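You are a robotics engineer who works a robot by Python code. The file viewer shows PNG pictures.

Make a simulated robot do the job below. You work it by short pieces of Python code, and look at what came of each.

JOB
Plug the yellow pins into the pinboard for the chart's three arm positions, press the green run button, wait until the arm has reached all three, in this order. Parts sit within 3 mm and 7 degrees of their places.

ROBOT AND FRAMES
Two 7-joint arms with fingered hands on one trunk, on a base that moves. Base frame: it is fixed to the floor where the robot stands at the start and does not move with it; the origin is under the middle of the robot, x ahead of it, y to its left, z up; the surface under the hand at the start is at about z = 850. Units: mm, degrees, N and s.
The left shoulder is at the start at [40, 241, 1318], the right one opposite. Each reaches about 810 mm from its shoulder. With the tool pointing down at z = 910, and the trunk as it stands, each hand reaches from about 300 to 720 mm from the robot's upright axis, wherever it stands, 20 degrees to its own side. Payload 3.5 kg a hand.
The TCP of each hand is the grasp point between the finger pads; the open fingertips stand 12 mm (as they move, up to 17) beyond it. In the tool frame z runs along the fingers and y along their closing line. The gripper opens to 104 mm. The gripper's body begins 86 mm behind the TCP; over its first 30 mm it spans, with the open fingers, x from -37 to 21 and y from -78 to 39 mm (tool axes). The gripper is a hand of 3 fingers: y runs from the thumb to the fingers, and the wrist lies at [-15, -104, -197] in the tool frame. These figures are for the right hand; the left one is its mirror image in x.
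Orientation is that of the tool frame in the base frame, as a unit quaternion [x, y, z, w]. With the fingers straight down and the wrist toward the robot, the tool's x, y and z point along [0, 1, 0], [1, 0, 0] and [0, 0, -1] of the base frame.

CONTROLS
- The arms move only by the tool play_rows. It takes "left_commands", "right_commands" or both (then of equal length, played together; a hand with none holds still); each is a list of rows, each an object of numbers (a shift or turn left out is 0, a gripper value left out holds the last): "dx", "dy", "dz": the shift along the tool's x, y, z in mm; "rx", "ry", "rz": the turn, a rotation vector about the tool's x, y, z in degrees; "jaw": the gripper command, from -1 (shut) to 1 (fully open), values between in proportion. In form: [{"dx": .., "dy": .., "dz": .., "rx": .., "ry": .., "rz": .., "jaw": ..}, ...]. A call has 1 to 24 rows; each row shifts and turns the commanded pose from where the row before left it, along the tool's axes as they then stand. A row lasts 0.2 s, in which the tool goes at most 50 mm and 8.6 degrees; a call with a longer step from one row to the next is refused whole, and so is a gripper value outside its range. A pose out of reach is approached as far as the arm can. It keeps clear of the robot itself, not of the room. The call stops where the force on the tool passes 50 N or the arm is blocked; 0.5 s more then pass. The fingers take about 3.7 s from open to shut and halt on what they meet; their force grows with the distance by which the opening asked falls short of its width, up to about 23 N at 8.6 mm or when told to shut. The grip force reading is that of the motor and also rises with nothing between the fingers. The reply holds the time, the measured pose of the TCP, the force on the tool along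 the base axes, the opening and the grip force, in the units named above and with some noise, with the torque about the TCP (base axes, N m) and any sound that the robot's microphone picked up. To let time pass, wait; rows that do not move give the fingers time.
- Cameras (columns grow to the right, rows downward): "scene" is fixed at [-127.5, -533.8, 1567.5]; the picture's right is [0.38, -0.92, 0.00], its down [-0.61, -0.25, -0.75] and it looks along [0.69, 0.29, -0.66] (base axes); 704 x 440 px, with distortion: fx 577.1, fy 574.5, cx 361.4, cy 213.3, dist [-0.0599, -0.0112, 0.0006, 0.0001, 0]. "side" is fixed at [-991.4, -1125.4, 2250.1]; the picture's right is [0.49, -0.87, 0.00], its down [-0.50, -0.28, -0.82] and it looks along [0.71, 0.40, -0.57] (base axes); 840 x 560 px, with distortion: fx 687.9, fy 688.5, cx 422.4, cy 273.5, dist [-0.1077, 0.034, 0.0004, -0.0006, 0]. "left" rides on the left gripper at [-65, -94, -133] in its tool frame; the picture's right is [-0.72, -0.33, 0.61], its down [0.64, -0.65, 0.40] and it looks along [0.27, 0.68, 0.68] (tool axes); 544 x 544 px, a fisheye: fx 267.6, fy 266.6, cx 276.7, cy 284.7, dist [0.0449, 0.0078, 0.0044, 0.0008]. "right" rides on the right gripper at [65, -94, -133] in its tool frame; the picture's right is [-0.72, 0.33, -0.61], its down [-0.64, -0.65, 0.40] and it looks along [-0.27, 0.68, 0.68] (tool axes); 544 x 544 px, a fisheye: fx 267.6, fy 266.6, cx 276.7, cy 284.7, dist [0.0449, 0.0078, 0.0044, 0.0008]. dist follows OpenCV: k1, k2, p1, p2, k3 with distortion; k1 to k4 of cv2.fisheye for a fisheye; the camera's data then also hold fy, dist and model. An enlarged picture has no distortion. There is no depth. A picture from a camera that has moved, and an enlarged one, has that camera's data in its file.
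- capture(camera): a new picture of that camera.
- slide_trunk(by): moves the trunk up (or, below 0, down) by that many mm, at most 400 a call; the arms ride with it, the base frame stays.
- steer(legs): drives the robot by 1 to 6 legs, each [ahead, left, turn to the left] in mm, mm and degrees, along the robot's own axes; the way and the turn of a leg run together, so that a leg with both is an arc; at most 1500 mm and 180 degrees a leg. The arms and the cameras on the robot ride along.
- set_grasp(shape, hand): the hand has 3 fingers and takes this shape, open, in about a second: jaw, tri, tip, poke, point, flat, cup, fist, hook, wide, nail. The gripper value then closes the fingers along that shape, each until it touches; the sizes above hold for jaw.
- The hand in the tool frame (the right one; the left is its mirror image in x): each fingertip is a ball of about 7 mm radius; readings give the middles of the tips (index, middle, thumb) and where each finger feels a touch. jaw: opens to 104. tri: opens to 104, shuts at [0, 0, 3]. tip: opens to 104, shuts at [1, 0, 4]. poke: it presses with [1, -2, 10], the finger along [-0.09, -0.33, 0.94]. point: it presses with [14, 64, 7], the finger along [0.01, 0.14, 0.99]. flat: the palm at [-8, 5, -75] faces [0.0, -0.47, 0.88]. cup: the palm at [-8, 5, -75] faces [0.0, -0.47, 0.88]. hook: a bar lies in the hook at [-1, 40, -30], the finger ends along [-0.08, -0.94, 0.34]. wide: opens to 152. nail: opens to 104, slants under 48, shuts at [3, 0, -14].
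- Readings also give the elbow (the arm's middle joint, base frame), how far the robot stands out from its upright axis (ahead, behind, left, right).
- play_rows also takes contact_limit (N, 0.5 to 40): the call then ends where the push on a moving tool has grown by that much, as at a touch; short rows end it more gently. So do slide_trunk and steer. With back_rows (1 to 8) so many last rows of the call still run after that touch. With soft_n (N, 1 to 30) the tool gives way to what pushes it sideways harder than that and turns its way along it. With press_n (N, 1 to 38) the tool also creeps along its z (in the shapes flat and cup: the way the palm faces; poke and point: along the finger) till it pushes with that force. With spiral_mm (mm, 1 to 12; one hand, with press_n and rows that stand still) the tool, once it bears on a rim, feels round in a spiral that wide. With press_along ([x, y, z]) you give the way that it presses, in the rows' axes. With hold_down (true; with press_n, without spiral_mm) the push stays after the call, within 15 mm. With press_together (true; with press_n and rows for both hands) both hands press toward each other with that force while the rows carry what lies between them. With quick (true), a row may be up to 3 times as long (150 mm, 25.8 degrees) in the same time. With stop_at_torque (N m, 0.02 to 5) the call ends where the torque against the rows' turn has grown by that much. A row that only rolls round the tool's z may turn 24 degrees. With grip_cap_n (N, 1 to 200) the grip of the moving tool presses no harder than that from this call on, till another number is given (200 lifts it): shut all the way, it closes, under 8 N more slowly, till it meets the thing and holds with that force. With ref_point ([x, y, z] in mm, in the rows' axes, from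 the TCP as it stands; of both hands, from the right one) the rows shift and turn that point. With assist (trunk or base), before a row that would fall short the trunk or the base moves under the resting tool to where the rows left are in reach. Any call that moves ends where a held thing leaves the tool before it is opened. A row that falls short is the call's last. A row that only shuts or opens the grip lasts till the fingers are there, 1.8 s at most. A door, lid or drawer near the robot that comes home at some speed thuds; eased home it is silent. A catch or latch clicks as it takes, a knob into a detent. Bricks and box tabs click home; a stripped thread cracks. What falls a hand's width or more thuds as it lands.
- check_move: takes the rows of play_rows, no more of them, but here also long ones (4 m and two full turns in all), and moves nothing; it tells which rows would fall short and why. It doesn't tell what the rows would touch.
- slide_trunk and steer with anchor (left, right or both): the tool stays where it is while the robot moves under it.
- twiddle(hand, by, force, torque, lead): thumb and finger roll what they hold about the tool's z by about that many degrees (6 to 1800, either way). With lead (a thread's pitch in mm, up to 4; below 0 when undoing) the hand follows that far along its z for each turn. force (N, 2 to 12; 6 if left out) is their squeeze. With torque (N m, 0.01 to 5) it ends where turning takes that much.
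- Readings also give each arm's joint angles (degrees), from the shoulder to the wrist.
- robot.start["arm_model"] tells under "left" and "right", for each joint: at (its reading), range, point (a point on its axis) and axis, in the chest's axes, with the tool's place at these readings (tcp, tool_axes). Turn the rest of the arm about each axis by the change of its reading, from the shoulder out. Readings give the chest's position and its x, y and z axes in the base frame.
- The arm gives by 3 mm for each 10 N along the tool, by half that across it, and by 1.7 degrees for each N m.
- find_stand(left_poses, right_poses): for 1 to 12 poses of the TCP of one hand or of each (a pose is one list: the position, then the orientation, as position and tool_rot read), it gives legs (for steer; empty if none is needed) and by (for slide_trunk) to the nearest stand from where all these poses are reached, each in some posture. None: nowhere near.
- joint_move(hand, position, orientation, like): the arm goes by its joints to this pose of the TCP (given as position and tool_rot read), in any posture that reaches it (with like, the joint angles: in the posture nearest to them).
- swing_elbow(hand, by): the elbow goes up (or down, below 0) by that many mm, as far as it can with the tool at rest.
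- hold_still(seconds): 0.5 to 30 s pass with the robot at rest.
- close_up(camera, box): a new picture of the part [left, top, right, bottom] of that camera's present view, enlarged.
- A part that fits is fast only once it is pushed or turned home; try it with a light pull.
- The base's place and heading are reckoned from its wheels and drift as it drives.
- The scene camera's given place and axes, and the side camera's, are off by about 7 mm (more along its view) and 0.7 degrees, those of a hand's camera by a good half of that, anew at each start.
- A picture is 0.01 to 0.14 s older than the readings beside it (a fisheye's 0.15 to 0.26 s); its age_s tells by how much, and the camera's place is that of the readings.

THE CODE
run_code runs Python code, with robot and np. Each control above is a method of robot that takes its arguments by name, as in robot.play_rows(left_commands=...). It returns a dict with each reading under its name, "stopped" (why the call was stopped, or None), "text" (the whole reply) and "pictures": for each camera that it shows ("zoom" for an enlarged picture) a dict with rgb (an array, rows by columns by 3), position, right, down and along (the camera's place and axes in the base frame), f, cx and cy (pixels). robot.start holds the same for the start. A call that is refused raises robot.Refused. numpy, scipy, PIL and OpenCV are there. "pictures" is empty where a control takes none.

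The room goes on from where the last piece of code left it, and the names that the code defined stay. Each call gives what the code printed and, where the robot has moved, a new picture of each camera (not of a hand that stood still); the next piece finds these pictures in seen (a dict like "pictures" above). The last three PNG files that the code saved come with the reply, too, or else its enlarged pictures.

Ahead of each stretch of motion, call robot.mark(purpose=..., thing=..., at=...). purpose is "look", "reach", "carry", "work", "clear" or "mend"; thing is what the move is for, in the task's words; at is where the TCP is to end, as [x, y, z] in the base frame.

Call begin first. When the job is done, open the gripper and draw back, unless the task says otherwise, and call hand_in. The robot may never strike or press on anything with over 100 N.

Request:
begin()

```text
The code runs in /workdir/runs/start0.
clock: 0.0
left_position: [472.0, -41.3, 1267.7]
left_tool_rot: [0.707, 0.708, 0.0, 0.0]
left_wrist_force: [-0.2, 0.1, 0.1]
left_moment: [-0.03, 0.02, 0.01]
left_gripper_width: 103.5
left_finger_force: 0.0
left_shape: jaw
left_fingertips: [[-5.9, 58.5, 2.9], [10.6, 59.1, 4.0], [0.1, -59.5, 2.3]]
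left_joint angles: [90.7, -0.9, -58.4, 91.0, 46.1, -115.2, 70.1]
left_elbow: [340.3, 212.2, 1321.4]
right_position: [359.7, -438.2, 1139.0]
right_tool_rot: [0.707, 0.707, 0.0, 0.0]
right_wrist_force: [-0.8, -0.9, -0.3]
right_moment: [0.03, 0.01, -0.02]
right_gripper_width: 103.4
right_finger_force: 0.1
right_shape: jaw
right_fingertips: [[5.8, 58.3, 2.7], [-10.6, 59.3, 3.6], [-0.4, -58.0, 2.0]]
right_joint angles: [1.3, 142.2, -35.4, 128.7, 66.9, -1.6, 63.2]
right_elbow: [68.7, -441.5, 1547.7]
trunk travel left (down, up): [-413.0, 341.0]
robot x, y, heading: [-2.6, 3.5, -0.0]
stands out: [548.0, 240.0, 304.0, 519.0]
chest position: [19.6, -0.4, 1319.0]
chest axes: [[0.9985, 0.0, -0.0549], [0.0, 1.0, 0.0], [0.0549, 0.0, 0.9985]]
at 0 s; pictures: scene, right, left, side
```

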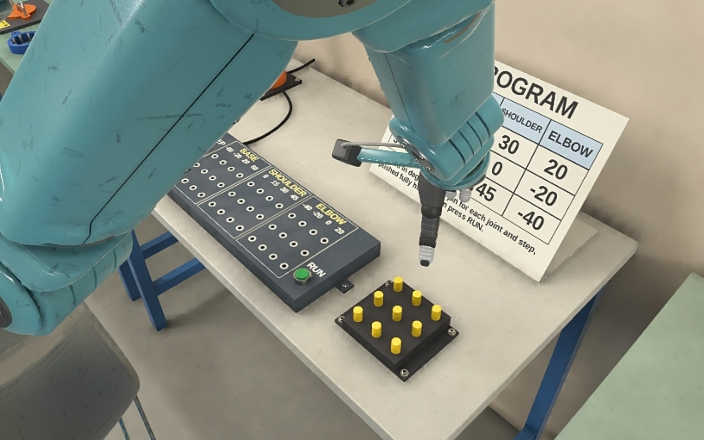

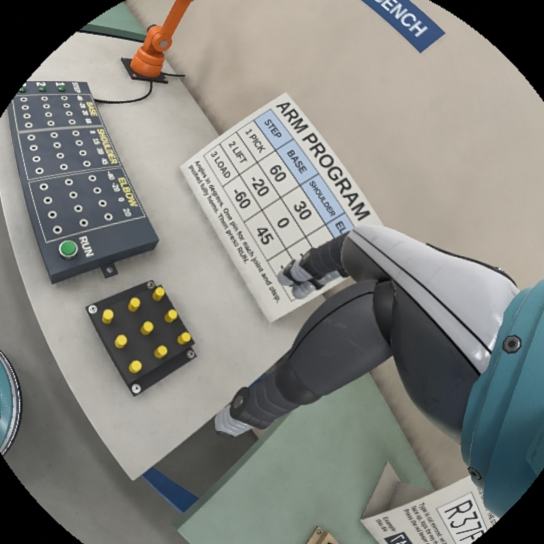

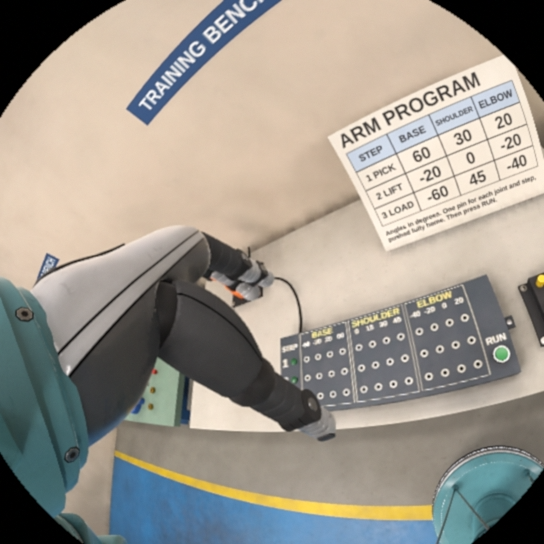

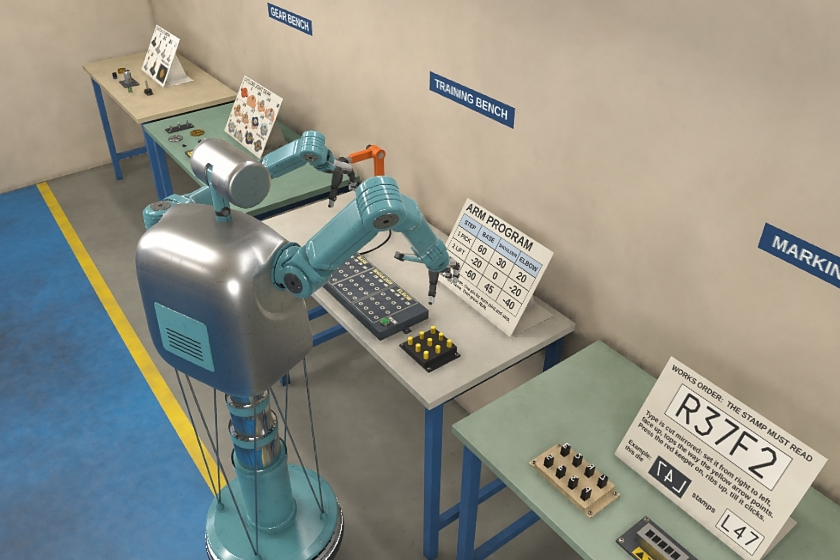

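```python
import cv2, json
from PIL import Image
print(robot.start.keys())
for k,v in robot.start['pictures'].items():
    print(k,{a:b for a,b in v.items() if a!='rgb'})
print(robot.start['arm_model'])
z1=robot.close_up(camera='left',box=[270,260,530,430])
z2=robot.close_up(camera='left',box=[320,40,544,264])
z3=robot.close_up(camera='right',box=[0,70,220,290])
print(z1['text']); print({a:b for a,b in z1['pictures']['zoom'].items() if a!='rgb'}, z1['pictures']['zoom']['rgb'].shape)
```

```text
dict_keys(['stopped', 'text', 'clock', 'left_position', 'left_tool_rot', 'left_wrist_force', 'left_moment', 'left_gripper_width', 'left_finger_force', 'left_shape', 'left_fingertips', 'left_joint angles', 'left_elbow', 'right_position', 'right_tool_rot', 'right_wrist_force', 'right_moment', 'right_gripper_width', 'right_finger_force', 'right_shape', 'right_fingertips', 'right_joint angles', 'right_elbow', 'trunk travel left (down, up)', 'robot x, y, heading', 'stands out', 'chest position', 'chest axes', 'pictures', 'arm_model'])
scene {'position': array([-127.5, -533.8, 1567.5]), 'right': array([ 0.3842, -0.9232,  0.    ]), 'down': array([-0.6117, -0.2545, -0.7491]), 'along': array([ 0.6916,  0.2878, -0.6625]), 'f': 577.1, 'cx': 361.4, 'cy': 213.3, 'fy': 574.5, 'dist': array([-0.0599, -0.0112,  0.0006,  0.0001,  0.    ]), 'model': 'radial', 'age_s': 0.054}
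right {'position': array([ 266.3, -373.4, 1272. ]), 'right': array([ 0.3274, -0.7184,  0.6137]), 'down': array([-0.6514, -0.6421, -0.4042]), 'along': array([ 0.6844, -0.2674, -0.6783]), 'f': 267.6, 'cx': 276.7, 'cy': 284.7, 'fy': 266.6, 'dist': array([0.0449, 0.0078, 0.0044, 0.0008]), 'model': 'fisheye', 'age_s': 0.252}
left {'position': array([ 377.3, -106.7, 1401.4]), 'right': array([-0.3259, -0.7207, -0.612 ]), 'down': array([-0.654 ,  0.6393, -0.4045]), 'along': array([ 0.6827,  0.2684, -0.6796]), 'f': 267.6, 'cx': 276.7, 'cy': 284.7, 'fy': 266.6, 'dist': array([0.0449, 0.0078, 0.0044, 0.0008]), 'model': 'fisheye', 'age_s': 0.188}
side {'position': array([ -991.4, -1125.4,  2250.1]), 'right': array([ 0.4923, -0.8704,  0.    ]), 'down': array([-0.4996, -0.2826, -0.8189]), 'along': array([ 0.7128,  0.4031, -0.574 ]), 'f': 687.9, 'cx': 422.4, 'cy': 273.5, 'fy': 688.5, 'dist': array([-0.1077,  0.034 ,  0.0004, -0.0006,  0.    ]), 'model': 'radial', 'age_s': 0.087}
{'left': {'at': [90.69, -0.88, -58.39, 91.05, 46.09, -115.17, 70.08], 'range': [[-66.0, 170.0], [-23.0, 147.0], [-147.0, 147.0], [2.0, 144.0], [-164.0, 164.0], [-115.0, 115.0], [-172.0, 172.0]], 'point': [[20.0, 173.5, 0.0], [20.0, 240.5, 0.0], [110.5, 239.1, 1.1], [321.0, 211.4, 18.7], [346.3, 134.7, 66.0], [339.2, -26.4, 165.1], [374.7, -26.4, 123.0]], 'axis': [[0.0, -1.0, 0.0], [-0.0121, 0.0, 0.9999], [-0.9998, 0.0154, -0.0121], [0.0022, -0.524, -0.8517], [0.0377, 0.8511, -0.5236], [-0.7184, -0.3411, -0.6062], [-0.6447, -0.0008, 0.7644]], 'slides': [False, False, False, False, False, False, False], 'tcp': [454.3, -41.4, -26.1], 'tool_axes': [[-0.0009, 1.0, 0.0004], [0.9985, 0.0008, 0.0548], [0.0548, 0.0004, -0.9985]]}, 'right': {'at': [1.34, 142.17, -35.4, 128.66, 66.86, -1.64, 63.21], 'range': [[-66.0, 170.0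], [-23.0, 147.0], [-147.0, 147.0], [2.0, 144.0], [-164.0, 164.0], [-115.0, 115.0], [-172.0, 172.0]], 'point': [[20.0, -173.5, 0.0], [20.0, -240.5, 0.0], [18.3, -296.0, 71.4], [38.1, -438.6, 228.5], [110.7, -458.3, 172.9], [234.6, -453.4, 29.8], [270.1, -453.4, -12.2]], 'axis': [[0.0, -1.0, 0.0], [-0.9997, 0.0, -0.0234], [-0.0185, -0.6133, 0.7897], [0.5675, 0.6438, 0.5133], [0.6544, 0.0257, -0.7557], [0.6825, -0.4503, 0.5757], [0.6448, 0.0001, -0.7643]], 'slides': [False, False, False, False, False, False, False], 'tcp': [349.7, -438.3, -161.4], 'tool_axes': [[-0.0005, 1.0, -0.0003], [0.9985, 0.0005, 0.055], [0.055, -0.0002, -0.9985]]}}
1.39 times; it has an f, cx and cy of its own
{'position': array([ 377.3, -106.7, 1401.4]), 'right': array([-0.3259, -0.7207, -0.612 ]), 'down': array([-0.654 ,  0.6393, -0.4045]), 'along': array([ 0.6827,  0.2684, -0.6796]), 'f': 371.4, 'cx': 9.9, 'cy': 141.3, 'age_s': 0.188} (544, 544, 3)
at 0 s; pictures: 002_zoom.png, 003_zoom.png, 004_zoom.png
```

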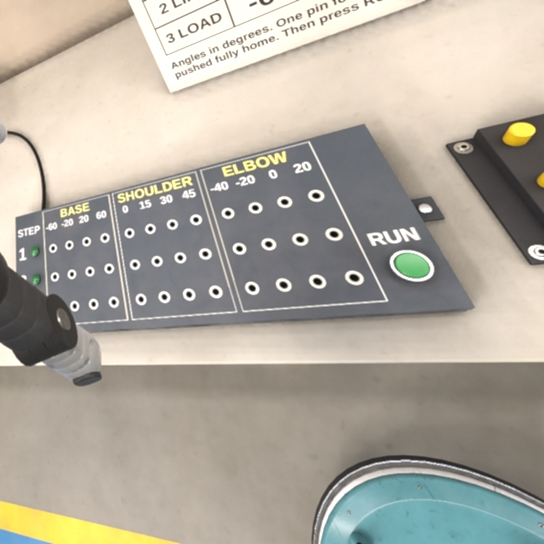

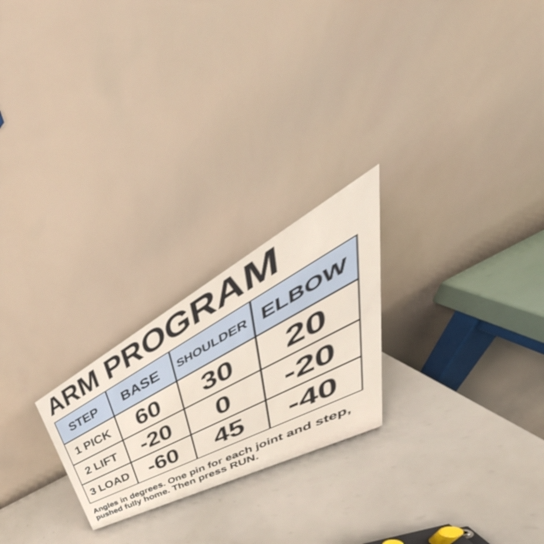

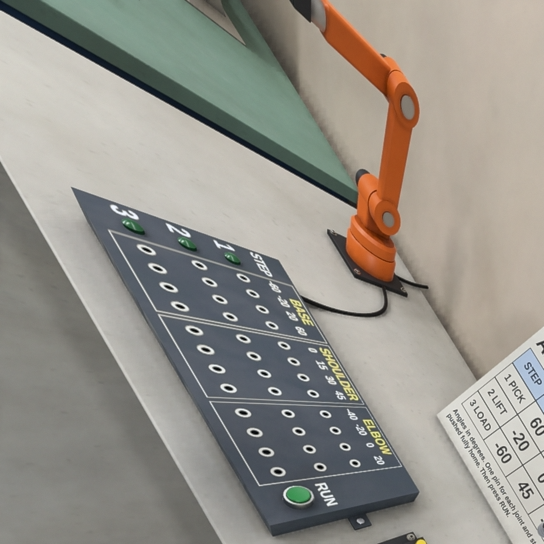

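```python
Z={}
def zoom(name,cam,box):
    r=robot.close_up(camera=cam,box=box)
    Z[name]=r['pictures']['zoom']
    p=Z[name]
    print(name,r['text'],p['rgb'].shape,p['f'],p['cx'],p['cy'])
    return p
zoom('s_rack','scene',[325,260,470,390])
zoom('r_rack','right',[80,275,205,400])
zoom('s_board','scene',[160,125,390,320])
```

```text
s_rack 3.35 times; it has an f, cx and cy of its own (442, 704, 3) 1932.5 230.1 -157.3
r_rack 3.10 times; it has an f, cx and cy of its own (544, 544, 3) 828.3 770.4 63.0
s_board 2.23 times; it has an f, cx and cy of its own (442, 704, 3) 1288.3 546.9 200.0
at 0 s; pictures: 005_zoom.png, 006_zoom.png, 007_zoom.png
```

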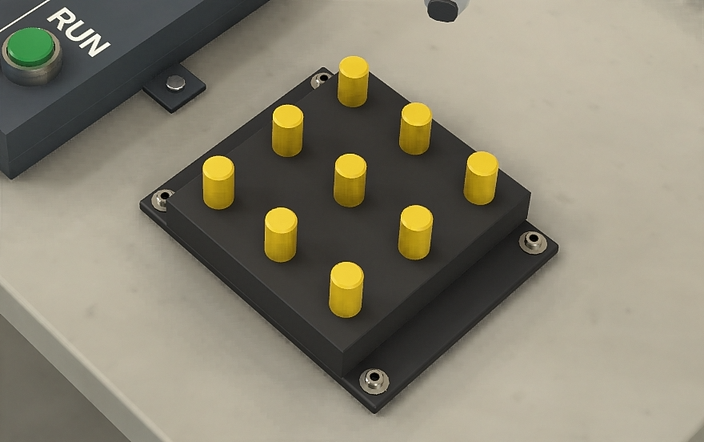

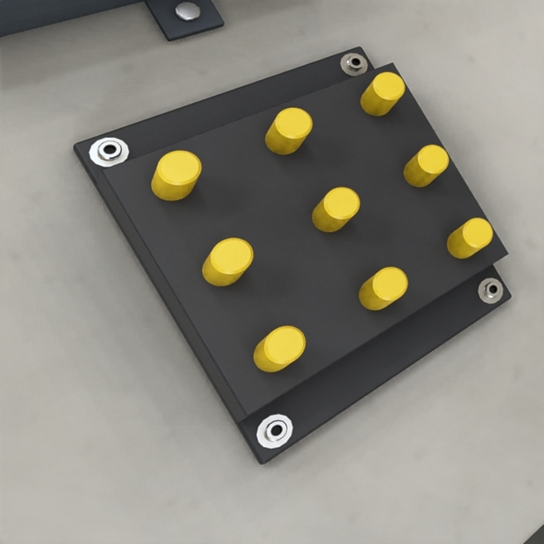

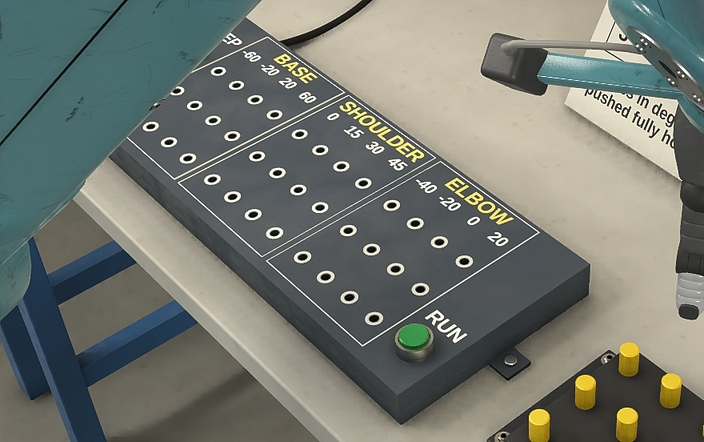

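```python
def ray(p,u,v):
    fx=p['f']; fy=p.get('fy',fx)
    K=np.array([[fx,0,p['cx']],[0,fy,p['cy']],[0,0,1.]])
    pt=np.array([[[u,v]]],float)
    m=p.get('model')
    if m=='fisheye': x,y=cv2.fisheye.undistortPoints(pt,K,np.array(p['dist'],float))[0,0]
    elif m=='radial': x,y=cv2.undistortPoints(pt,K,np.array(p['dist'],float))[0,0]
    else: x,y=(u-p['cx'])/fx,(v-p['cy'])/fy
    d=x*np.array(p['right'])+y*np.array(p['down'])+np.array(p['along'])
    return np.array(p['position'],float),d/np.linalg.norm(d)
def proj(p,X):
    X=np.atleast_2d(np.array(X,float))-p['position']
    c=np.stack([X@p['right'],X@p['down'],X@p['along']],1)
    fx=p['f']; fy=p.get('fy',fx)
    K=np.array([[fx,0,p['cx']],[0,fy,p['cy']],[0,0,1.]])
    m=p.get('model')
    if m=='fisheye': return cv2.fisheye.projectPoints(c[None],np.zeros(3),np.zeros(3),K,np.array(p['dist'],float))[0][0]
    if m=='radial': return cv2.projectPoints(c,np.zeros(3),np.zeros(3),K,np.array(p['dist'],float))[0][:,0]
    return np.stack([fx*c[:,0]/c[:,2]+p['cx'],fy*c[:,1]/c[:,2]+p['cy']],1)
def tri(rays):
    A=np.zeros((3,3));b=np.zeros(3)
    for o,d in rays:
        M=np.eye(3)-np.outer(d,d);A+=M;b+=M@o
    X=np.linalg.solve(A,b)
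    return X,[float(np.linalg.norm(np.cross(X-o,d))) for o,d in rays]
def onz(p,u,v,z):
    o,d=ray(p,u,v); return o+d*(z-o[2])/d[2]
np.set_printoptions(precision=1,suppress=True,linewidth=150)
sp=[(218,167),(287,115),(353,66),(281,219),(350,164),(416,113),(346,275),(416,217),(482,162)]
rp=[(180,167),(293,123),(388,86),(232,256),(342,202),(433,159),(286,343),(390,282),(477,233)]
for a,b in zip(sp,rp):
    print(tri([ray(Z['s_rack'],*a),ray(Z['r_rack'],*b)]))
Z['l_board']=z1['pictures']['zoom'];Z['r_board']=z3['pictures']['zoom']
for a,b,c in [((464,261),(316,196),(355,463)),((374,318),(354,278),(277,471)),((392,205),(228,213),(325,413)),((302,257),(252,288),(243,412)),((299,134),(129,233),(284,345)),((212,179),(141,299),(194,330)),((218,71),(54,248),(243,278)),((414,336),(412,265),(298,494))]:
    print(tri([ray(Z['s_board'],*a),ray(Z['l_board'],*b),ray(Z['r_board'],*c)]), tri([ray(Z['l_board'],*b),ray(Z['r_board'],*c)]))
```

```text
(array([ 392.5, -314.4,  870.1]), [2.725090455929533, 2.7250904559294624])
(array([ 434.5, -332.5,  869.8]), [3.377408959816596, 3.3774089598165276])
(array([ 476.4, -350.9,  870.1]), [4.10304550798225, 4.10304550798245])
(array([ 373.1, -353.5,  875.3]), [3.3328053819336576, 3.332805381933761])
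(array([ 415.5, -371.3,  874.6]), [4.076963412552422, 4.0769634125524625])
(array([ 456.1, -389.7,  875.8]), [4.705028292902066, 4.705028292902038])
(array([ 355.8, -391.3,  876.9]), [4.307446781506828, 4.307446781506976])
(array([ 397.2, -409.3,  877.5]), [4.567305531175642, 4.5673055311757205])
(array([ 436.4, -427.5,  880.8]), [4.896246604475826, 4.896246604475794])
(array([ 510.7, -202. ,  877.7]), [5.834761230569098, 2.1715317298821537, 5.291455526371563]) (array([ 509.9, -203.2,  886.6]), [1.2270167850216451, 1.2270167850216587])
(array([ 429.7, -166. ,  877.6]), [4.78176443043864, 2.2489343554425645, 4.9284237482324]) (array([ 429.6, -167.5,  887.2]), [0.8096793452433003, 0.8096793452431683])
(array([ 547.1, -119.3,  878.7]), [6.450139926873377, 2.328583922864151, 5.970168271125772]) (array([ 545.1, -121.4,  889.7]), [0.6537645629065784, 0.6537645629064501])
(array([466.7, -82.9, 877.1]), [5.46617379305891, 2.1484907803031583, 5.6238432812513865]) (array([466. , -85.9, 887.8]), [0.8508902283749177, 0.8508902283747992])
(array([600.1,  -0.2, 876.8]), [6.49640523710491, 1.986786970238276, 5.944992686037904]) (array([597.2,  -4.2, 887.7]), [0.5741167073855242, 0.5741167073856007])
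(array([518.8,  35.1, 877.2]), [5.586346102706652, 1.82706018660875, 5.550102993628094]) (array([517. ,  30.5, 888. ]), [0.20857243523848884, 0.2085724352383926])
(array([649.5, 114.9, 879.1]), [6.565687956079927, 2.3880942290557936, 5.5681276384333716]) (array([645.7, 109.2, 889.9]), [0.17414290335100185, 0.1741429033509401])
(array([ 415.9, -207.6,  889.6]), [5.1822242403222845, 2.6104895355844997, 5.026209244713651]) (array([ 416.2, -208.8,  899.4]), [0.8964095763894746, 0.8964095763893686])
at 0 s; pictures: none, as the robot has not moved
```

```python
import time
from scipy.spatial.transform import Rotation as Rot
R0=np.array([[0,1,0],[1,0,0],[0,0,-1.]]).T
def Rdown(yaw): return Rot.from_euler('z',yaw,degrees=True).as_matrix()@R0
def quat(R): return [float(a) for a in Rot.from_matrix(R).as_quat()]
th=np.radians(-24); U=np.array([np.cos(th),np.sin(th),0]); V=np.array([-np.sin(th),np.cos(th),0])
def colv(c): return (11-c)*30+(2-c//4)*10
def hole0(r,c): return np.array([430,-167,885.])+U*(3-r)*44+V*colv(c)
T=[(1,3),(1,6),(1,11),(2,1),(2,4),(2,9),(3,0),(3,7),(3,8)]
for t in T: print(t,hole0(*t))
for yaw in (-24,0,20,40,66):
    poses=[list(hole0(*t)+[0,0,15])+quat(Rdown(yaw)) for t in T]+[[356,-391,880]+quat(Rdown(yaw)),[436,-427,880]+quat(Rdown(yaw)),[476,-351,880]+quat(Rdown(yaw))]
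    poses=[[float(a) for a in p] for p in poses]
    r=robot.find_stand(right_poses=poses)
    print(yaw,r['text'])
S=robot.start['pictures']
for uv in [(384,439),(637,243),(160,215),(300,372)]: 
    P=onz(S['scene'],*uv,850);print(P,P@U,P@V)
```

```text
(1, 3) [616.1  34.7 885. ]
(1, 6) [575.5 -56.6 885. ]
(1, 11) [ 510.4 -202.8  885. ]
(2, 1) [600.4 107.4 885. ]
(2, 4) [559.7  16.1 885. ]
(2, 9) [ 494.6 -130.1  885. ]
(3, 0) [572.4 152.7 885. ]
(3, 7) [482.9 -48.2 885. ]
(3, 8) [466.6 -84.8 885. ]
-24 legs: [[150.0, 150.0, 0.0]]
by: 0.0
0 legs: [[150.0, 75.0, 0.0]]
by: 0.0
20 legs: [[75.0, 75.0, 0.0]]
by: -100.0
40 legs: [[75.0, 75.0, 0.0]]
by: -100.0
66 legs: [[150.0, 0.0, 0.0]]
by: -100.0
[ 219.7 -421.3  850. ] 372.04924009888487 -295.5390780399879
[ 737.4 -710.7  850. ] 962.6528991113687 -349.307249539412
[471.3 126.6 850. ] 379.0667824613582 307.3018575092276
[ 268.7 -273.4  850. ] 356.71645926001594 -140.4753950625413
at 0 s; pictures: scene, side
```

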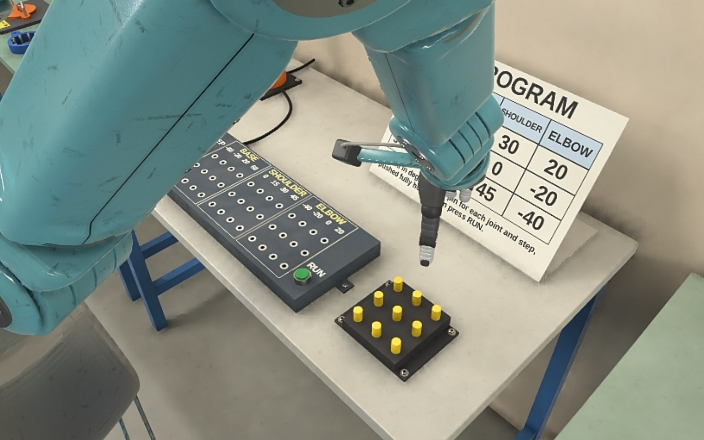

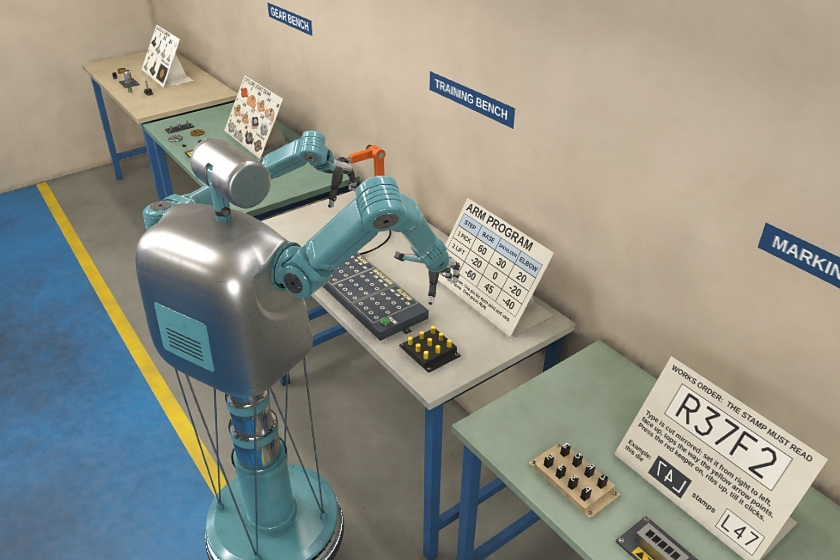

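```python
def pose(r,h='right'):
    return np.array(r[h+'_position'],float),Rot.from_quat(r[h+'_tool_rot']).as_matrix()
def save(name,rgb): Image.fromarray(np.ascontiguousarray(rgb)).save(name)
def draw(p,pts,rad=None,col=(255,0,0),img=None):
    im=np.ascontiguousarray(p['rgb']).copy() if img is None else img
    pts=np.atleast_2d(pts)
    for X,(u,v) in zip(pts,proj(p,pts)):
        if abs(u)>5000 or abs(v)>5000: continue
        cv2.drawMarker(im,(int(round(u)),int(round(v))),col,cv2.MARKER_CROSS,9,1)
        if rad:
            d=X-p['position'];d/=np.linalg.norm(d);a=np.cross(d,[0,0,1]);a/=np.linalg.norm(a);b=np.cross(d,a)
            t=np.linspace(0,2*np.pi,40)
            c=proj(p,X+rad*(np.outer(np.cos(t),a)+np.outer(np.sin(t),b)))
            cv2.polylines(im,[np.round(c).astype(np.int32)],True,col,1)
    return im
st=robot.start
P,R=pose(st)
print(st['right_position'],st['right_tool_rot'],repr(st['right_tool_rot']))
tips=P+np.array(st['right_fingertips'])@R.T
print(proj(S['right'],tips))
p=zoom('r_tips','right',[190,250,370,450]); save('a.png',draw(p,tips,7))
p=zoom('s_tips','scene',[390,170,500,275]); save('b.png',draw(p,tips,7))
p=zoom('d_arm','side',[300,130,500,380]); save('c.png',draw(p,tips,7))
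print(proj(S['side'],[[0,0,z] for z in (0,850,950,1050)]))
print(onz(S['scene'],160,328,0)@np.array([U,V]).T, onz(S['side'],431,556,0)@np.array([U,V]).T)
print(tri([ray(S['side'],379,153),ray(Z['r_board'],400,100)]))
print(onz(Z['r_board'],368,265,855))
```

```text
[359.7, -438.2, 1139.0] [0.707, 0.707, 0.0, 0.0] [0.707, 0.707, 0.0, 0.0]
[[287.8 277. ]
 [301.7 289.8]
 [231.7 419.5]]
r_tips 2.36 times; it has an f, cx and cy of its own (544, 544, 3) 631.1 262.0 85.3
s_tips 4.17 times; it has an f, cx and cy of its own (442, 704, 3) 2405.8 2.1 182.2
d_arm 2.24 times; it has an f, cx and cy of its own (564, 840, 3) 1542.9 470.6 324.2
[[287.3 556.5]
 [251.8 389.3]
 [246.5 363.5]
 [241.  336.1]]
[422.2 788.9] [ 424.1 -306.4]
(array([1011.8,  194.4, 1131.4]), [2.1290903987837817, 2.129090398783937])
[1013.8  209.7  855. ]
at 0 s; pictures: a.png, b.png, c.png
```

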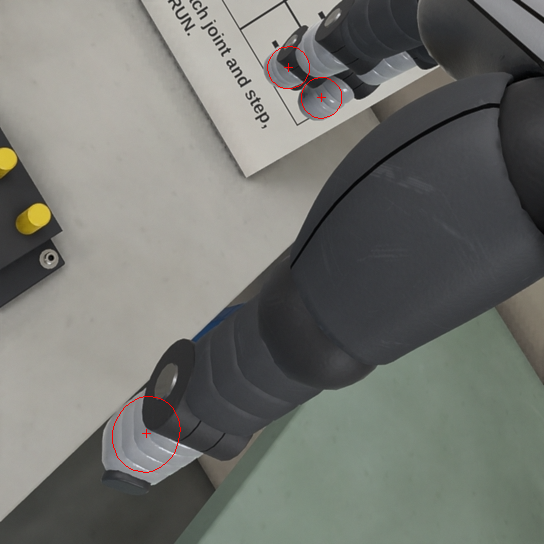

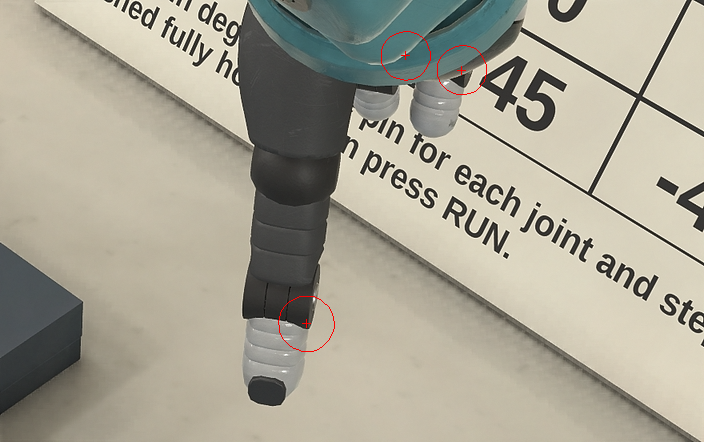

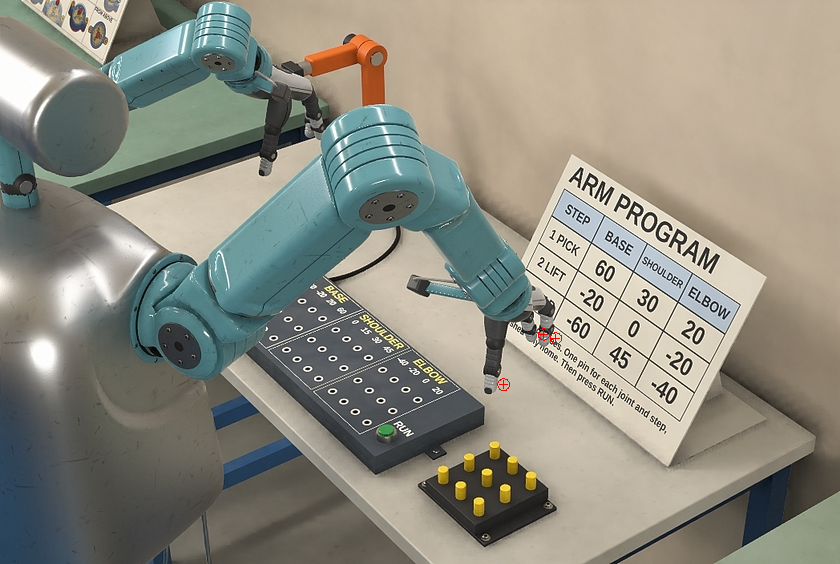

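```python
from scipy.optimize import least_squares
AM=robot.start['arm_model']['right']
def fk(q):
    Rr=np.eye(3);t=np.zeros(3);pts=[]
    for i in range(7):
        p=np.array(AM['point'][i]);a=np.array(AM['axis'][i]);a=a/np.linalg.norm(a)
        pts.append(Rr@p+t)
        Ri=cv2.Rodrigues(a*np.radians(q[i]-AM['at'][i]))[0]
        t=t+Rr@(p-Ri@p);Rr=Rr@Ri
    return Rr@np.array(AM['tcp'])+t,Rr@np.array(AM['tool_axes']).T,pts
CP=np.array(st['chest position']);CR=np.array(st['chest axes']).T
rng=np.array(AM['range'])
def ik(P,R,q0):
    Pc=CR.T@(P-CP);Rc=CR.T@R
    mid=rng.mean(1);hw=(rng[:,1]-rng[:,0])/2
    def f(q):
        p,r,_=fk(q)
        return np.r_[p-Pc,300*Rot.from_matrix(r@Rc.T).as_rotvec(),2*((q-mid)/hw)**3]
    s=least_squares(f,np.clip(q0,rng[:,0]+1,rng[:,1]-1),bounds=(rng[:,0],rng[:,1]),max_nfev=100)
    return s.x,np.linalg.norm(s.fun[:6])
def tolocal(P,R,b):
    Rz=Rot.from_euler('z',-b[2],degrees=True).as_matrix()
    return Rz@(P-np.array([b[0],b[1],b[3]])),Rz@R
tg=[np.array(a,float) for a in ([356,-391,890],[436,-427,890],[476,-351,890],[392,-314,890],hole0(1,11)+[0,0,15],hole0(3,8)+[0,0,15],hole0(1,3)+[0,0,15],hole0(2,1)+[0,0,15],hole0(3,0)+[0,0,15])]
SH=CP+CR@np.array(AM['point'][1])
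for (bu,bv,hd,dz) in [(76,198,0,0),(30,250,0,0),(40,280,0,0),(20,200,20,0),(20,220,15,0),(30,240,10,0),(0,180,25,0),(0,180,25,-100)]:
    b=list((bu*U+bv*V)[:2])+[hd,dz]
    out=[]
    for P in tg:
        p,r=tolocal(P,Rdown(-24),b)
        out.append(np.linalg.norm(p+r@np.array([-15,-104,-197])-SH))
    Rz=Rot.from_euler('z',hd,degrees=True).as_matrix(); L=Rz@np.array(st['left_position'])+[b[0],b[1],dz]
    print((bu,bv,hd,dz),np.array(b),np.array(out),'left hand u,v',L@U,L@V)
```

```text
(76, 198, 0, 0) [150. 150.   0.   0.] [362.3 411.1 375.8 318.4 322.5 284.5 422.5 443.  449.8] left hand u,v 523.9916793663382 352.2502681311383
(30, 250, 0, 0) [129.1 216.2   0.    0. ] [418.1 469.7 429.5 369.1 359.2 297.5 420.1 428.9 427.6] left hand u,v 477.99167936633813 404.2502681311383
(40, 280, 0, 0) [150.4 239.5   0.    0. ] [433.4 481.6 436.5 379.7 356.  287.4 398.3 404.1 401.6] left hand u,v 487.9916793663381 434.2502681311383
(20, 200, 20, 0) [ 99.6 174.6  20.    0. ] [399.6 443.2 397.9 345.7 321.6 265.6 382.9 397.  400.7] left hand u,v 388.21777645979984 498.1700171026604
(20, 220, 15, 0) [107.8 192.8  15.    0. ] [407.7 453.2 408.4 354.4 331.8 272.4 389.2 401.1 403. ] left hand u,v 412.80382595804844 484.94309636735034
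(30, 240, 10, 0) [125. 207.  10.   0.] [413.2 459.  413.9 359.5 336.1 274.5 389.8 400.4 401.4] left hand u,v 444.4004011593215 469.6997986916693
(0, 180, 25, 0) [ 73.2 164.4  25.    0. ] [401.3 446.3 402.  348.3 327.  270.3 389.1 402.4 405.4] left hand u,v 340.8293673467199 509.1276839678404
(0, 180, 25, -100) [  73.2  164.4   25.  -100. ] [353.3 403.7 354.1 291.8 269.7 197.2 342.4 357.4 360.8] left hand u,v 340.8293673467199 509.1276839678404
at 0 s; pictures: none, as the robot has not moved
```

```python
def rows_to(P0,Rc,way):
    rows=[];P=np.array(P0,float);Rm=Rc.copy()
    for w in way:
        Pn,Rn=w[0],w[1]
        d=Rm.T@(np.array(Pn)-P);rv=Rot.from_matrix(Rm.T@Rn).as_rotvec(degrees=True)
        row=dict(dx=float(d[0]),dy=float(d[1]),dz=float(d[2]),rx=float(rv[0]),ry=float(rv[1]),rz=float(rv[2]))
        if len(w)>2 and w[2] is not None: row['jaw']=float(w[2])
        rows.append(row);P=np.array(Pn,float);Rm=Rn
    return rows
P,R=pose(st)
for (bu,bv,hd,dz) in [(76,198,0,0),(30,250,0,0),(20,300,0,0),(20,200,20,0),(0,240,15,0),(0,270,10,0),(-20,230,20,0)]:
    b=list((bu*U+bv*V)[:2])+[hd,dz]
    up=np.array([0,0,50.])
    seq=[tg[1]+up,tg[1],tg[0]+up,tg[8]+up,tg[8],tg[7],tg[6],tg[5],tg[5]+up,tg[4],tg[3]+up,tg[2]]
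    way=[tolocal(p,Rdown(-24),b) for p in seq]
    r=robot.check_move(right_commands=rows_to(P,R,way))
    print((bu,bv,hd,dz),np.array(b),r['text'])
    q=np.array(AM['at'])
    for i in (1,0,4,5,6,8):
        q,e=ik(*tolocal(tg[i],Rdown(-24),b),q); print('   ',i,q,round(e,1),CP+CR@fk(q)[2][3])
```

```text
(76, 198, 0, 0) [150. 150.   0.   0.] every row is in reach
right fingertips at the last pose, as now bent (base frame): [[382.0, -519.0, 887.0], [376.0, -535.0, 886.0], [273.0, -477.0, 888.0]]
    1 [ 28.5  96.9 -83.9 101.8  -8.9 -19.4 119.4] 0.0 [  39.  -543.7 1326.3]
    0 [  33.2  103.1 -101.6  114.7  -33.4  -30.   140.6] 0.0 [  14.  -541.  1350.5]
    4 [  7.7  67.4 -42.9 124.4  10.4 -68.5  86. ] 0.0 [  71.2 -511.8 1185.9]
    5 [-12.   27.5 -25.4 133.1 -14.6 -87.   58.3] 0.0 [  -6.8 -369.1 1047.4]
    6 [ 24.7  11.3 -44.1  98.6 -11.  -91.7  65.6] 0.0 [ 169.  -280.2 1046.8]
    8 [ 28.8  -1.5 -59.   90.5 -15.8 -99.4  78.2] 0.0 [ 183.1 -208.1 1053.1]
(30, 250, 0, 0) [129.1 216.2   0.    0. ] every row is in reach
right fingertips at the last pose, as now bent (base frame): [[403.0, -585.0, 887.0], [397.0, -601.0, 886.0], [294.0, -543.0, 888.0]]
    1 [ 27.2  93.  -79.1  84.1   6.   -5.4 104. ] 0.0 [  49.7 -543.6 1308.7]
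    0 [  61.6  103.7 -119.5   99.8  -29.2  -13.1  132.8] 0.0 [  -7.7 -539.9 1330.4]
    4 [  8.5  74.7 -41.6 115.5  17.6 -55.   83.4] 0.0 [  70.1 -526.9 1222.6]
    5 [  4.   58.4 -42.1 130.2   3.2 -79.4  84.4] 0.0 [  63.6 -487.8 1144. ]
    6 [ 38.1  29.9 -59.4  99.3   8.3 -86.   79.2] 0.0 [ 208.7 -369.6 1102. ]
    8 [ 52.9  17.2 -85.   97.2  15.  -95.7 102.1] 0.0 [ 267.6 -302.9 1128.3]
(20, 300, 0, 0) [140.3 265.9   0.    0. ] every row is in reach
right fingertips at the last pose, as now bent (base frame): [[392.0, -635.0, 887.0], [386.0, -651.0, 886.0], [282.0, -593.0, 888.0]]
    1 [  2.5  90.7 -56.1  70.8  11.9   5.8  98.4] 0.0 [  55.4 -542.8 1297.7]
    0 [  1.6 100.5 -74.7  88.2 101.4  20.   15.6] 0.0 [  47.9 -542.5 1345.3]
    4 [-65.5 142.  -14.6 111.3 164.   41.7  -0.5] 0.1 [ 266.8 -432.4 1377. ]
    5 [-66.  147.  -12.7 129.8 164.   57.7   0.3] 43.3 [ 282.7 -410.4 1380.5]
    6 [-66.  147.    5.1 111.3 164.   35.    0.2] 127.4 [ 287.5 -403.  1381.7]
    8 [-66.  147.    9.8 123.6 164.   43.7  -2.3] 185.6 [ 288.5 -401.  1382.5]
(20, 200, 20, 0) [ 99.6 174.6  20.    0. ] right hand would fall short: row 4, 9 (row 4: joint 4 at its end (1 is at the shoulder); short by 329.0 mm and 0.0 degrees; another posture of the arm reaches the last pose; with assist the robot looks for a place from which the rows are in reach)
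right fingertips at the last pose, as now bent (base frame): [[220.0, -659.0, 887.0], [209.0, -672.0, 886.0], [132.0, -582.0, 888.0]]
    1 [  88.9  122.3 -138.6   92.5   11.4   -7.9   89.4] 0.0 [-106.7 -506.  1307.1]
    0 [  86.4  135.5 -141.3  104.9  -17.1  -10.8  108.4] 0.0 [-164.2 -465.1 1319.4]
    4 [ 16.6  95.7 -73.7 124.6   2.2 -53.8 127.3] 0.0 [  46.8 -543.7 1322.3]
    5 [-11.1  73.3 -40.5 137.4  -0.3 -83.7 113.9] 0.0 [  35.  -524.4 1211.1]
    6 [  7.4  15.1 -11.2 109.4 -14.8 -89.5  54.7] 0.0 [  89.4 -314.4 1028.2]
    8 [ 11.5   2.1 -25.1 104.7 -29.1 -96.   62.3] 0.0 [ 109.  -239.6 1023. ]
(0, 240, 15, 0) [ 97.6 219.3  15.    0. ] every row is in reach
right fingertips at the last pose, as now bent (base frame): [[267.0, -681.0, 887.0], [257.0, -695.0, 886.0], [173.0, -612.0, 888.0]]
    1 [ -2.5  99.9 -80.   81.4 105.3  24.3  28.4] 0.0 [  47.  -542.9 1341.4]
    0 [ -8.6 102.9 -88.3  96.2 116.5  41.9  17.4] 0.0 [  48.4 -541.3 1356.2]
    4 [-66.  138.9 -24.5 117.7 164.   50.6  10.9] 0.8 [ 253.8 -448.3 1371.5]
    5 [-66.  121.  -11.7 133.8 164.   66.7 -13.6] 50.0 [ 190.3 -502.3 1345.2]
    6 [-66.  147.   -4.1 109.3 164.   34.8  15.1] 119.3 [ 285.1 -406.8 1380.8]
    8 [-66.  147.    2.9 119.2 164.   41.7  12.3] 179.8 [ 286.9 -403.9 1381.4]
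(0, 270, 10, 0) [109.8 246.7  10.    0. ] every row is in reach
right fingertips at the last pose, as now bent (base frame): [[309.0, -680.0, 887.0], [300.0, -695.0, 886.0], [208.0, -620.0, 888.0]]
    1 [  0.9  97.  -74.3  74.8  87.6  16.8  39.2] 0.0 [  47.7 -543.6 1327. ]
    0 [ -5.1 102.5 -84.3  91.  109.5  34.2  19.6] 0.0 [  47.8 -541.6 1354.2]
    4 [-62.7 134.4 -20.6 114.1 164.   44.9   1. ] 0.1 [ 236.6 -463.4 1376.7]
    5 [-66.  138.8 -16.4 131.5 164.   61.7   1.3] 43.0 [ 256.6 -445.5 1371.1]
    6 [-66.  147.   -1.6 109.2 164.   34.6  10.2] 116.3 [ 285.8 -405.8 1381. ]
    8 [-66.  147.    4.5 120.4 164.   42.7   7.4] 175.6 [ 287.3 -403.2 1381.6]
(-20, 230, 20, 0) [ 75.3 218.3  20.    0. ] every row is in reach
right fingertips at the last pose, as now bent (base frame): [[228.0, -708.0, 887.0], [217.0, -721.0, 886.0], [140.0, -631.0, 888.0]]
    1 [ -6.   99.2 -84.2  78.6 105.   29.3  36. ] 0.0 [  45.7 -543.2 1337.4]
    0 [-11.5 101.4 -91.7  93.9 117.   46.1  23.5] 0.0 [  46.7 -542.2 1348.5]
    4 [-61.4 130.3 -27.1 116.2 164.   48.2   6.5] 0.2 [ 217.6 -479.4 1374.5]
    5 [-66.  131.7 -19.8 132.3 164.   65.    3.6] 45.4 [ 229.8 -472.6 1361.4]
    6 [-66.  147.   -8.1 106.6 164.   32.3  20.7] 108.8 [ 284.  -408.5 1380.6]
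    8 [-66.  147.   -0.5 115.9 164.   39.   17.8] 169.1 [ 286.  -405.3 1381.1]
at 0 s; pictures: scene, side
```

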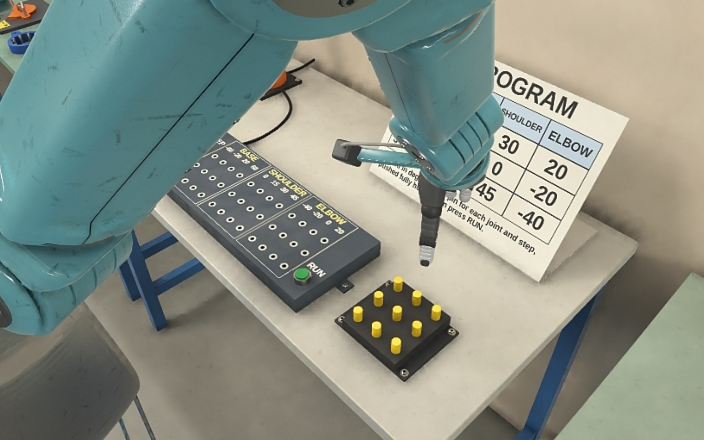

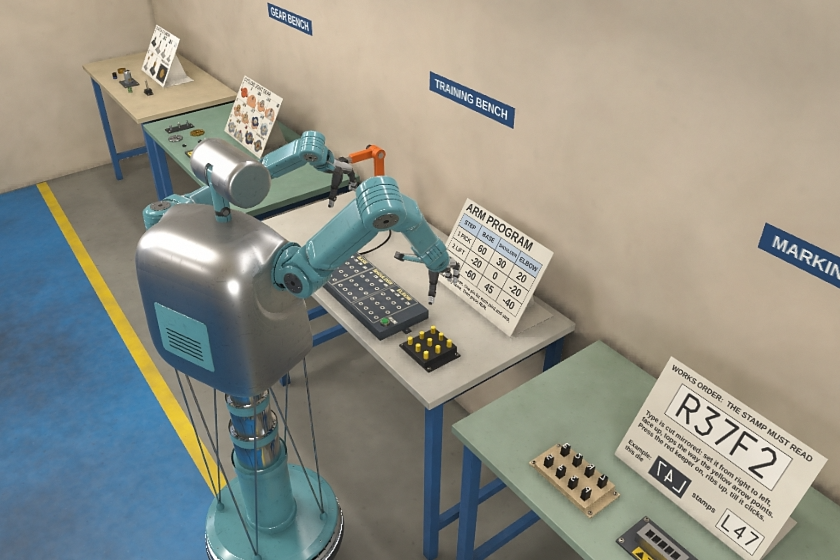

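```python
from scipy import ndimage as ndi
def camR(p):
    M=np.array([p['right'],p['down'],p['along']],float).T
    u,_,vt=np.linalg.svd(M);return u@vt
M=dict(bx=430.,by=-167.,bz=886.,bth=-24.,rp=44.,cp=30.,gap=10.,kx=418.,ky=-371.,kz=868.,kth=-24.,kp=44.,pr=7.,ph=22.,pc=1.)
CAL={c:np.zeros(7) for c in ('scene','side','left','right')}
EP={0:np.zeros(3)}
def uv(thd): t=np.radians(thd);return np.array([np.cos(t),np.sin(t),0]),np.array([-np.sin(t),np.cos(t),0])
def hole(r,c,m=None):
    m=m or M;u,v=uv(m['bth'])
    return np.array([m['bx'],m['by'],m['bz']])+u*(3-r)*m['rp']+v*((11-c)*m['cp']+(2-c//4)*m['gap'])
def slot(i,j,m=None):  # i: 0 near..2 far ; j: 0 left..2 right ; bottom of head
    m=m or M;u,v=uv(m['kth'])
    return np.array([m['kx'],m['ky'],m['kz']])+u*(i-1)*m['kp']+v*(1-j)*m.get('kq',m['kp'])
def truecam(cam,pos,Rc,cal=None,ep=None,nz=None):
    cal=CAL[cam] if cal is None else cal
    pos=pos+Rc@cal[:3];Rc=Rc@cv2.Rodrigues(np.radians(cal[3:6]))[0]
    if nz is not None:
        pos=pos+nz[:3];Rc=cv2.Rodrigues(np.radians(nz[3:6]))[0]@Rc
    if ep is not None and cam in('left','right'):
        Rz=cv2.Rodrigues(np.array([0,0,np.radians(ep[2])]))[0];c0=np.array([130,216,0.])
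        pos=Rz@(pos-c0)+c0+np.r_[ep[:2],0];Rc=Rz@Rc
    return pos,Rc
EPOCH=0
def corr(p,cam,nz=None):
    pos,Rc=truecam(cam,np.array(p['position'],float),camR(p),ep=EP[EPOCH],nz=nz)
    q=dict(p);q.update(position=pos,right=Rc[:,0],down=Rc[:,1],along=Rc[:,2]);s=1+CAL[cam][6]/100
    q['f']=p['f']*s
    if 'fy' in p:q['fy']=p['fy']*s
    return q
def rectify(q,C,half=14,res=0.1,thd=None):
    u,v=uv(M['bth'] if thd is None else thd);n=int(round(half/res));g=np.arange(-n,n+1)*res
    A,B=np.meshgrid(g,g)   # columns: -v, rows: -u
    X=C+(-A.ravel())[:,None]*v+(-B.ravel())[:,None]*u
    w=proj(q,X).astype(np.float32).reshape(2*n+1,2*n+1,2)
    return cv2.remap(np.ascontiguousarray(q['rgb']),w[...,0],w[...,1],cv2.INTER_LINEAR),(lambda a,b:C-(a-n)*res*v-(b-n)*res*u)
# rough rotation-only pre-calibration of fixed cameras from hand-picked holes
def precal(cam,p,pairs):
    def f(x):
        CAL[cam][3:6]=x
        return np.r_[(proj(corr(p,cam),[hole(*k) for k,_ in pairs])-np.array([b for _,b in pairs])).ravel(),x]
    s=least_squares(f,np.zeros(3));f(s.x);print(cam,s.x,s.fun)
precal('scene',Z['s_board'],[((1,11),(464,261)),((3,11),(374,318)),((1,4),(299,134)),((3,4),(212,179)),((1,0),(218,71))])
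precal('side',Z['d_arm'],[((1,11),(418,400)),((3,11),(367,422)),((3,8),(330,392))])
t0=time.time()
ims=[]
for cam in ('scene','right','left','side'):
    c=proj(corr(S[cam],cam),hole(2,10))[0];h=45 if cam in('left','right') else 37
    p=robot.close_up(camera=cam,box=[float(a) for a in (c[0]-h,c[1]-h,c[0]+h,c[1]+h)])['pictures']['zoom']
    ims.append(rectify(corr(p,cam),hole(2,10),half=60,res=0.3)[0])
print(time.time()-t0)
save('a.png',np.vstack([np.hstack(ims[:2]),np.hstack(ims[2:])]))
```

```text
scene [ 0.7  0.1 -0.1] [ 2.   1.1  0.6  1.   0.1 -0.5 -1.1 -0.6 -1.4 -1.1  0.7  0.1 -0.1]
side [0.1 0.4 0.4] [-1.  -0.4 -0.7  0.6  1.7 -0.3  0.1  0.4  0.4]
2.3092875480651855
at 0 s; pictures: a.png
```

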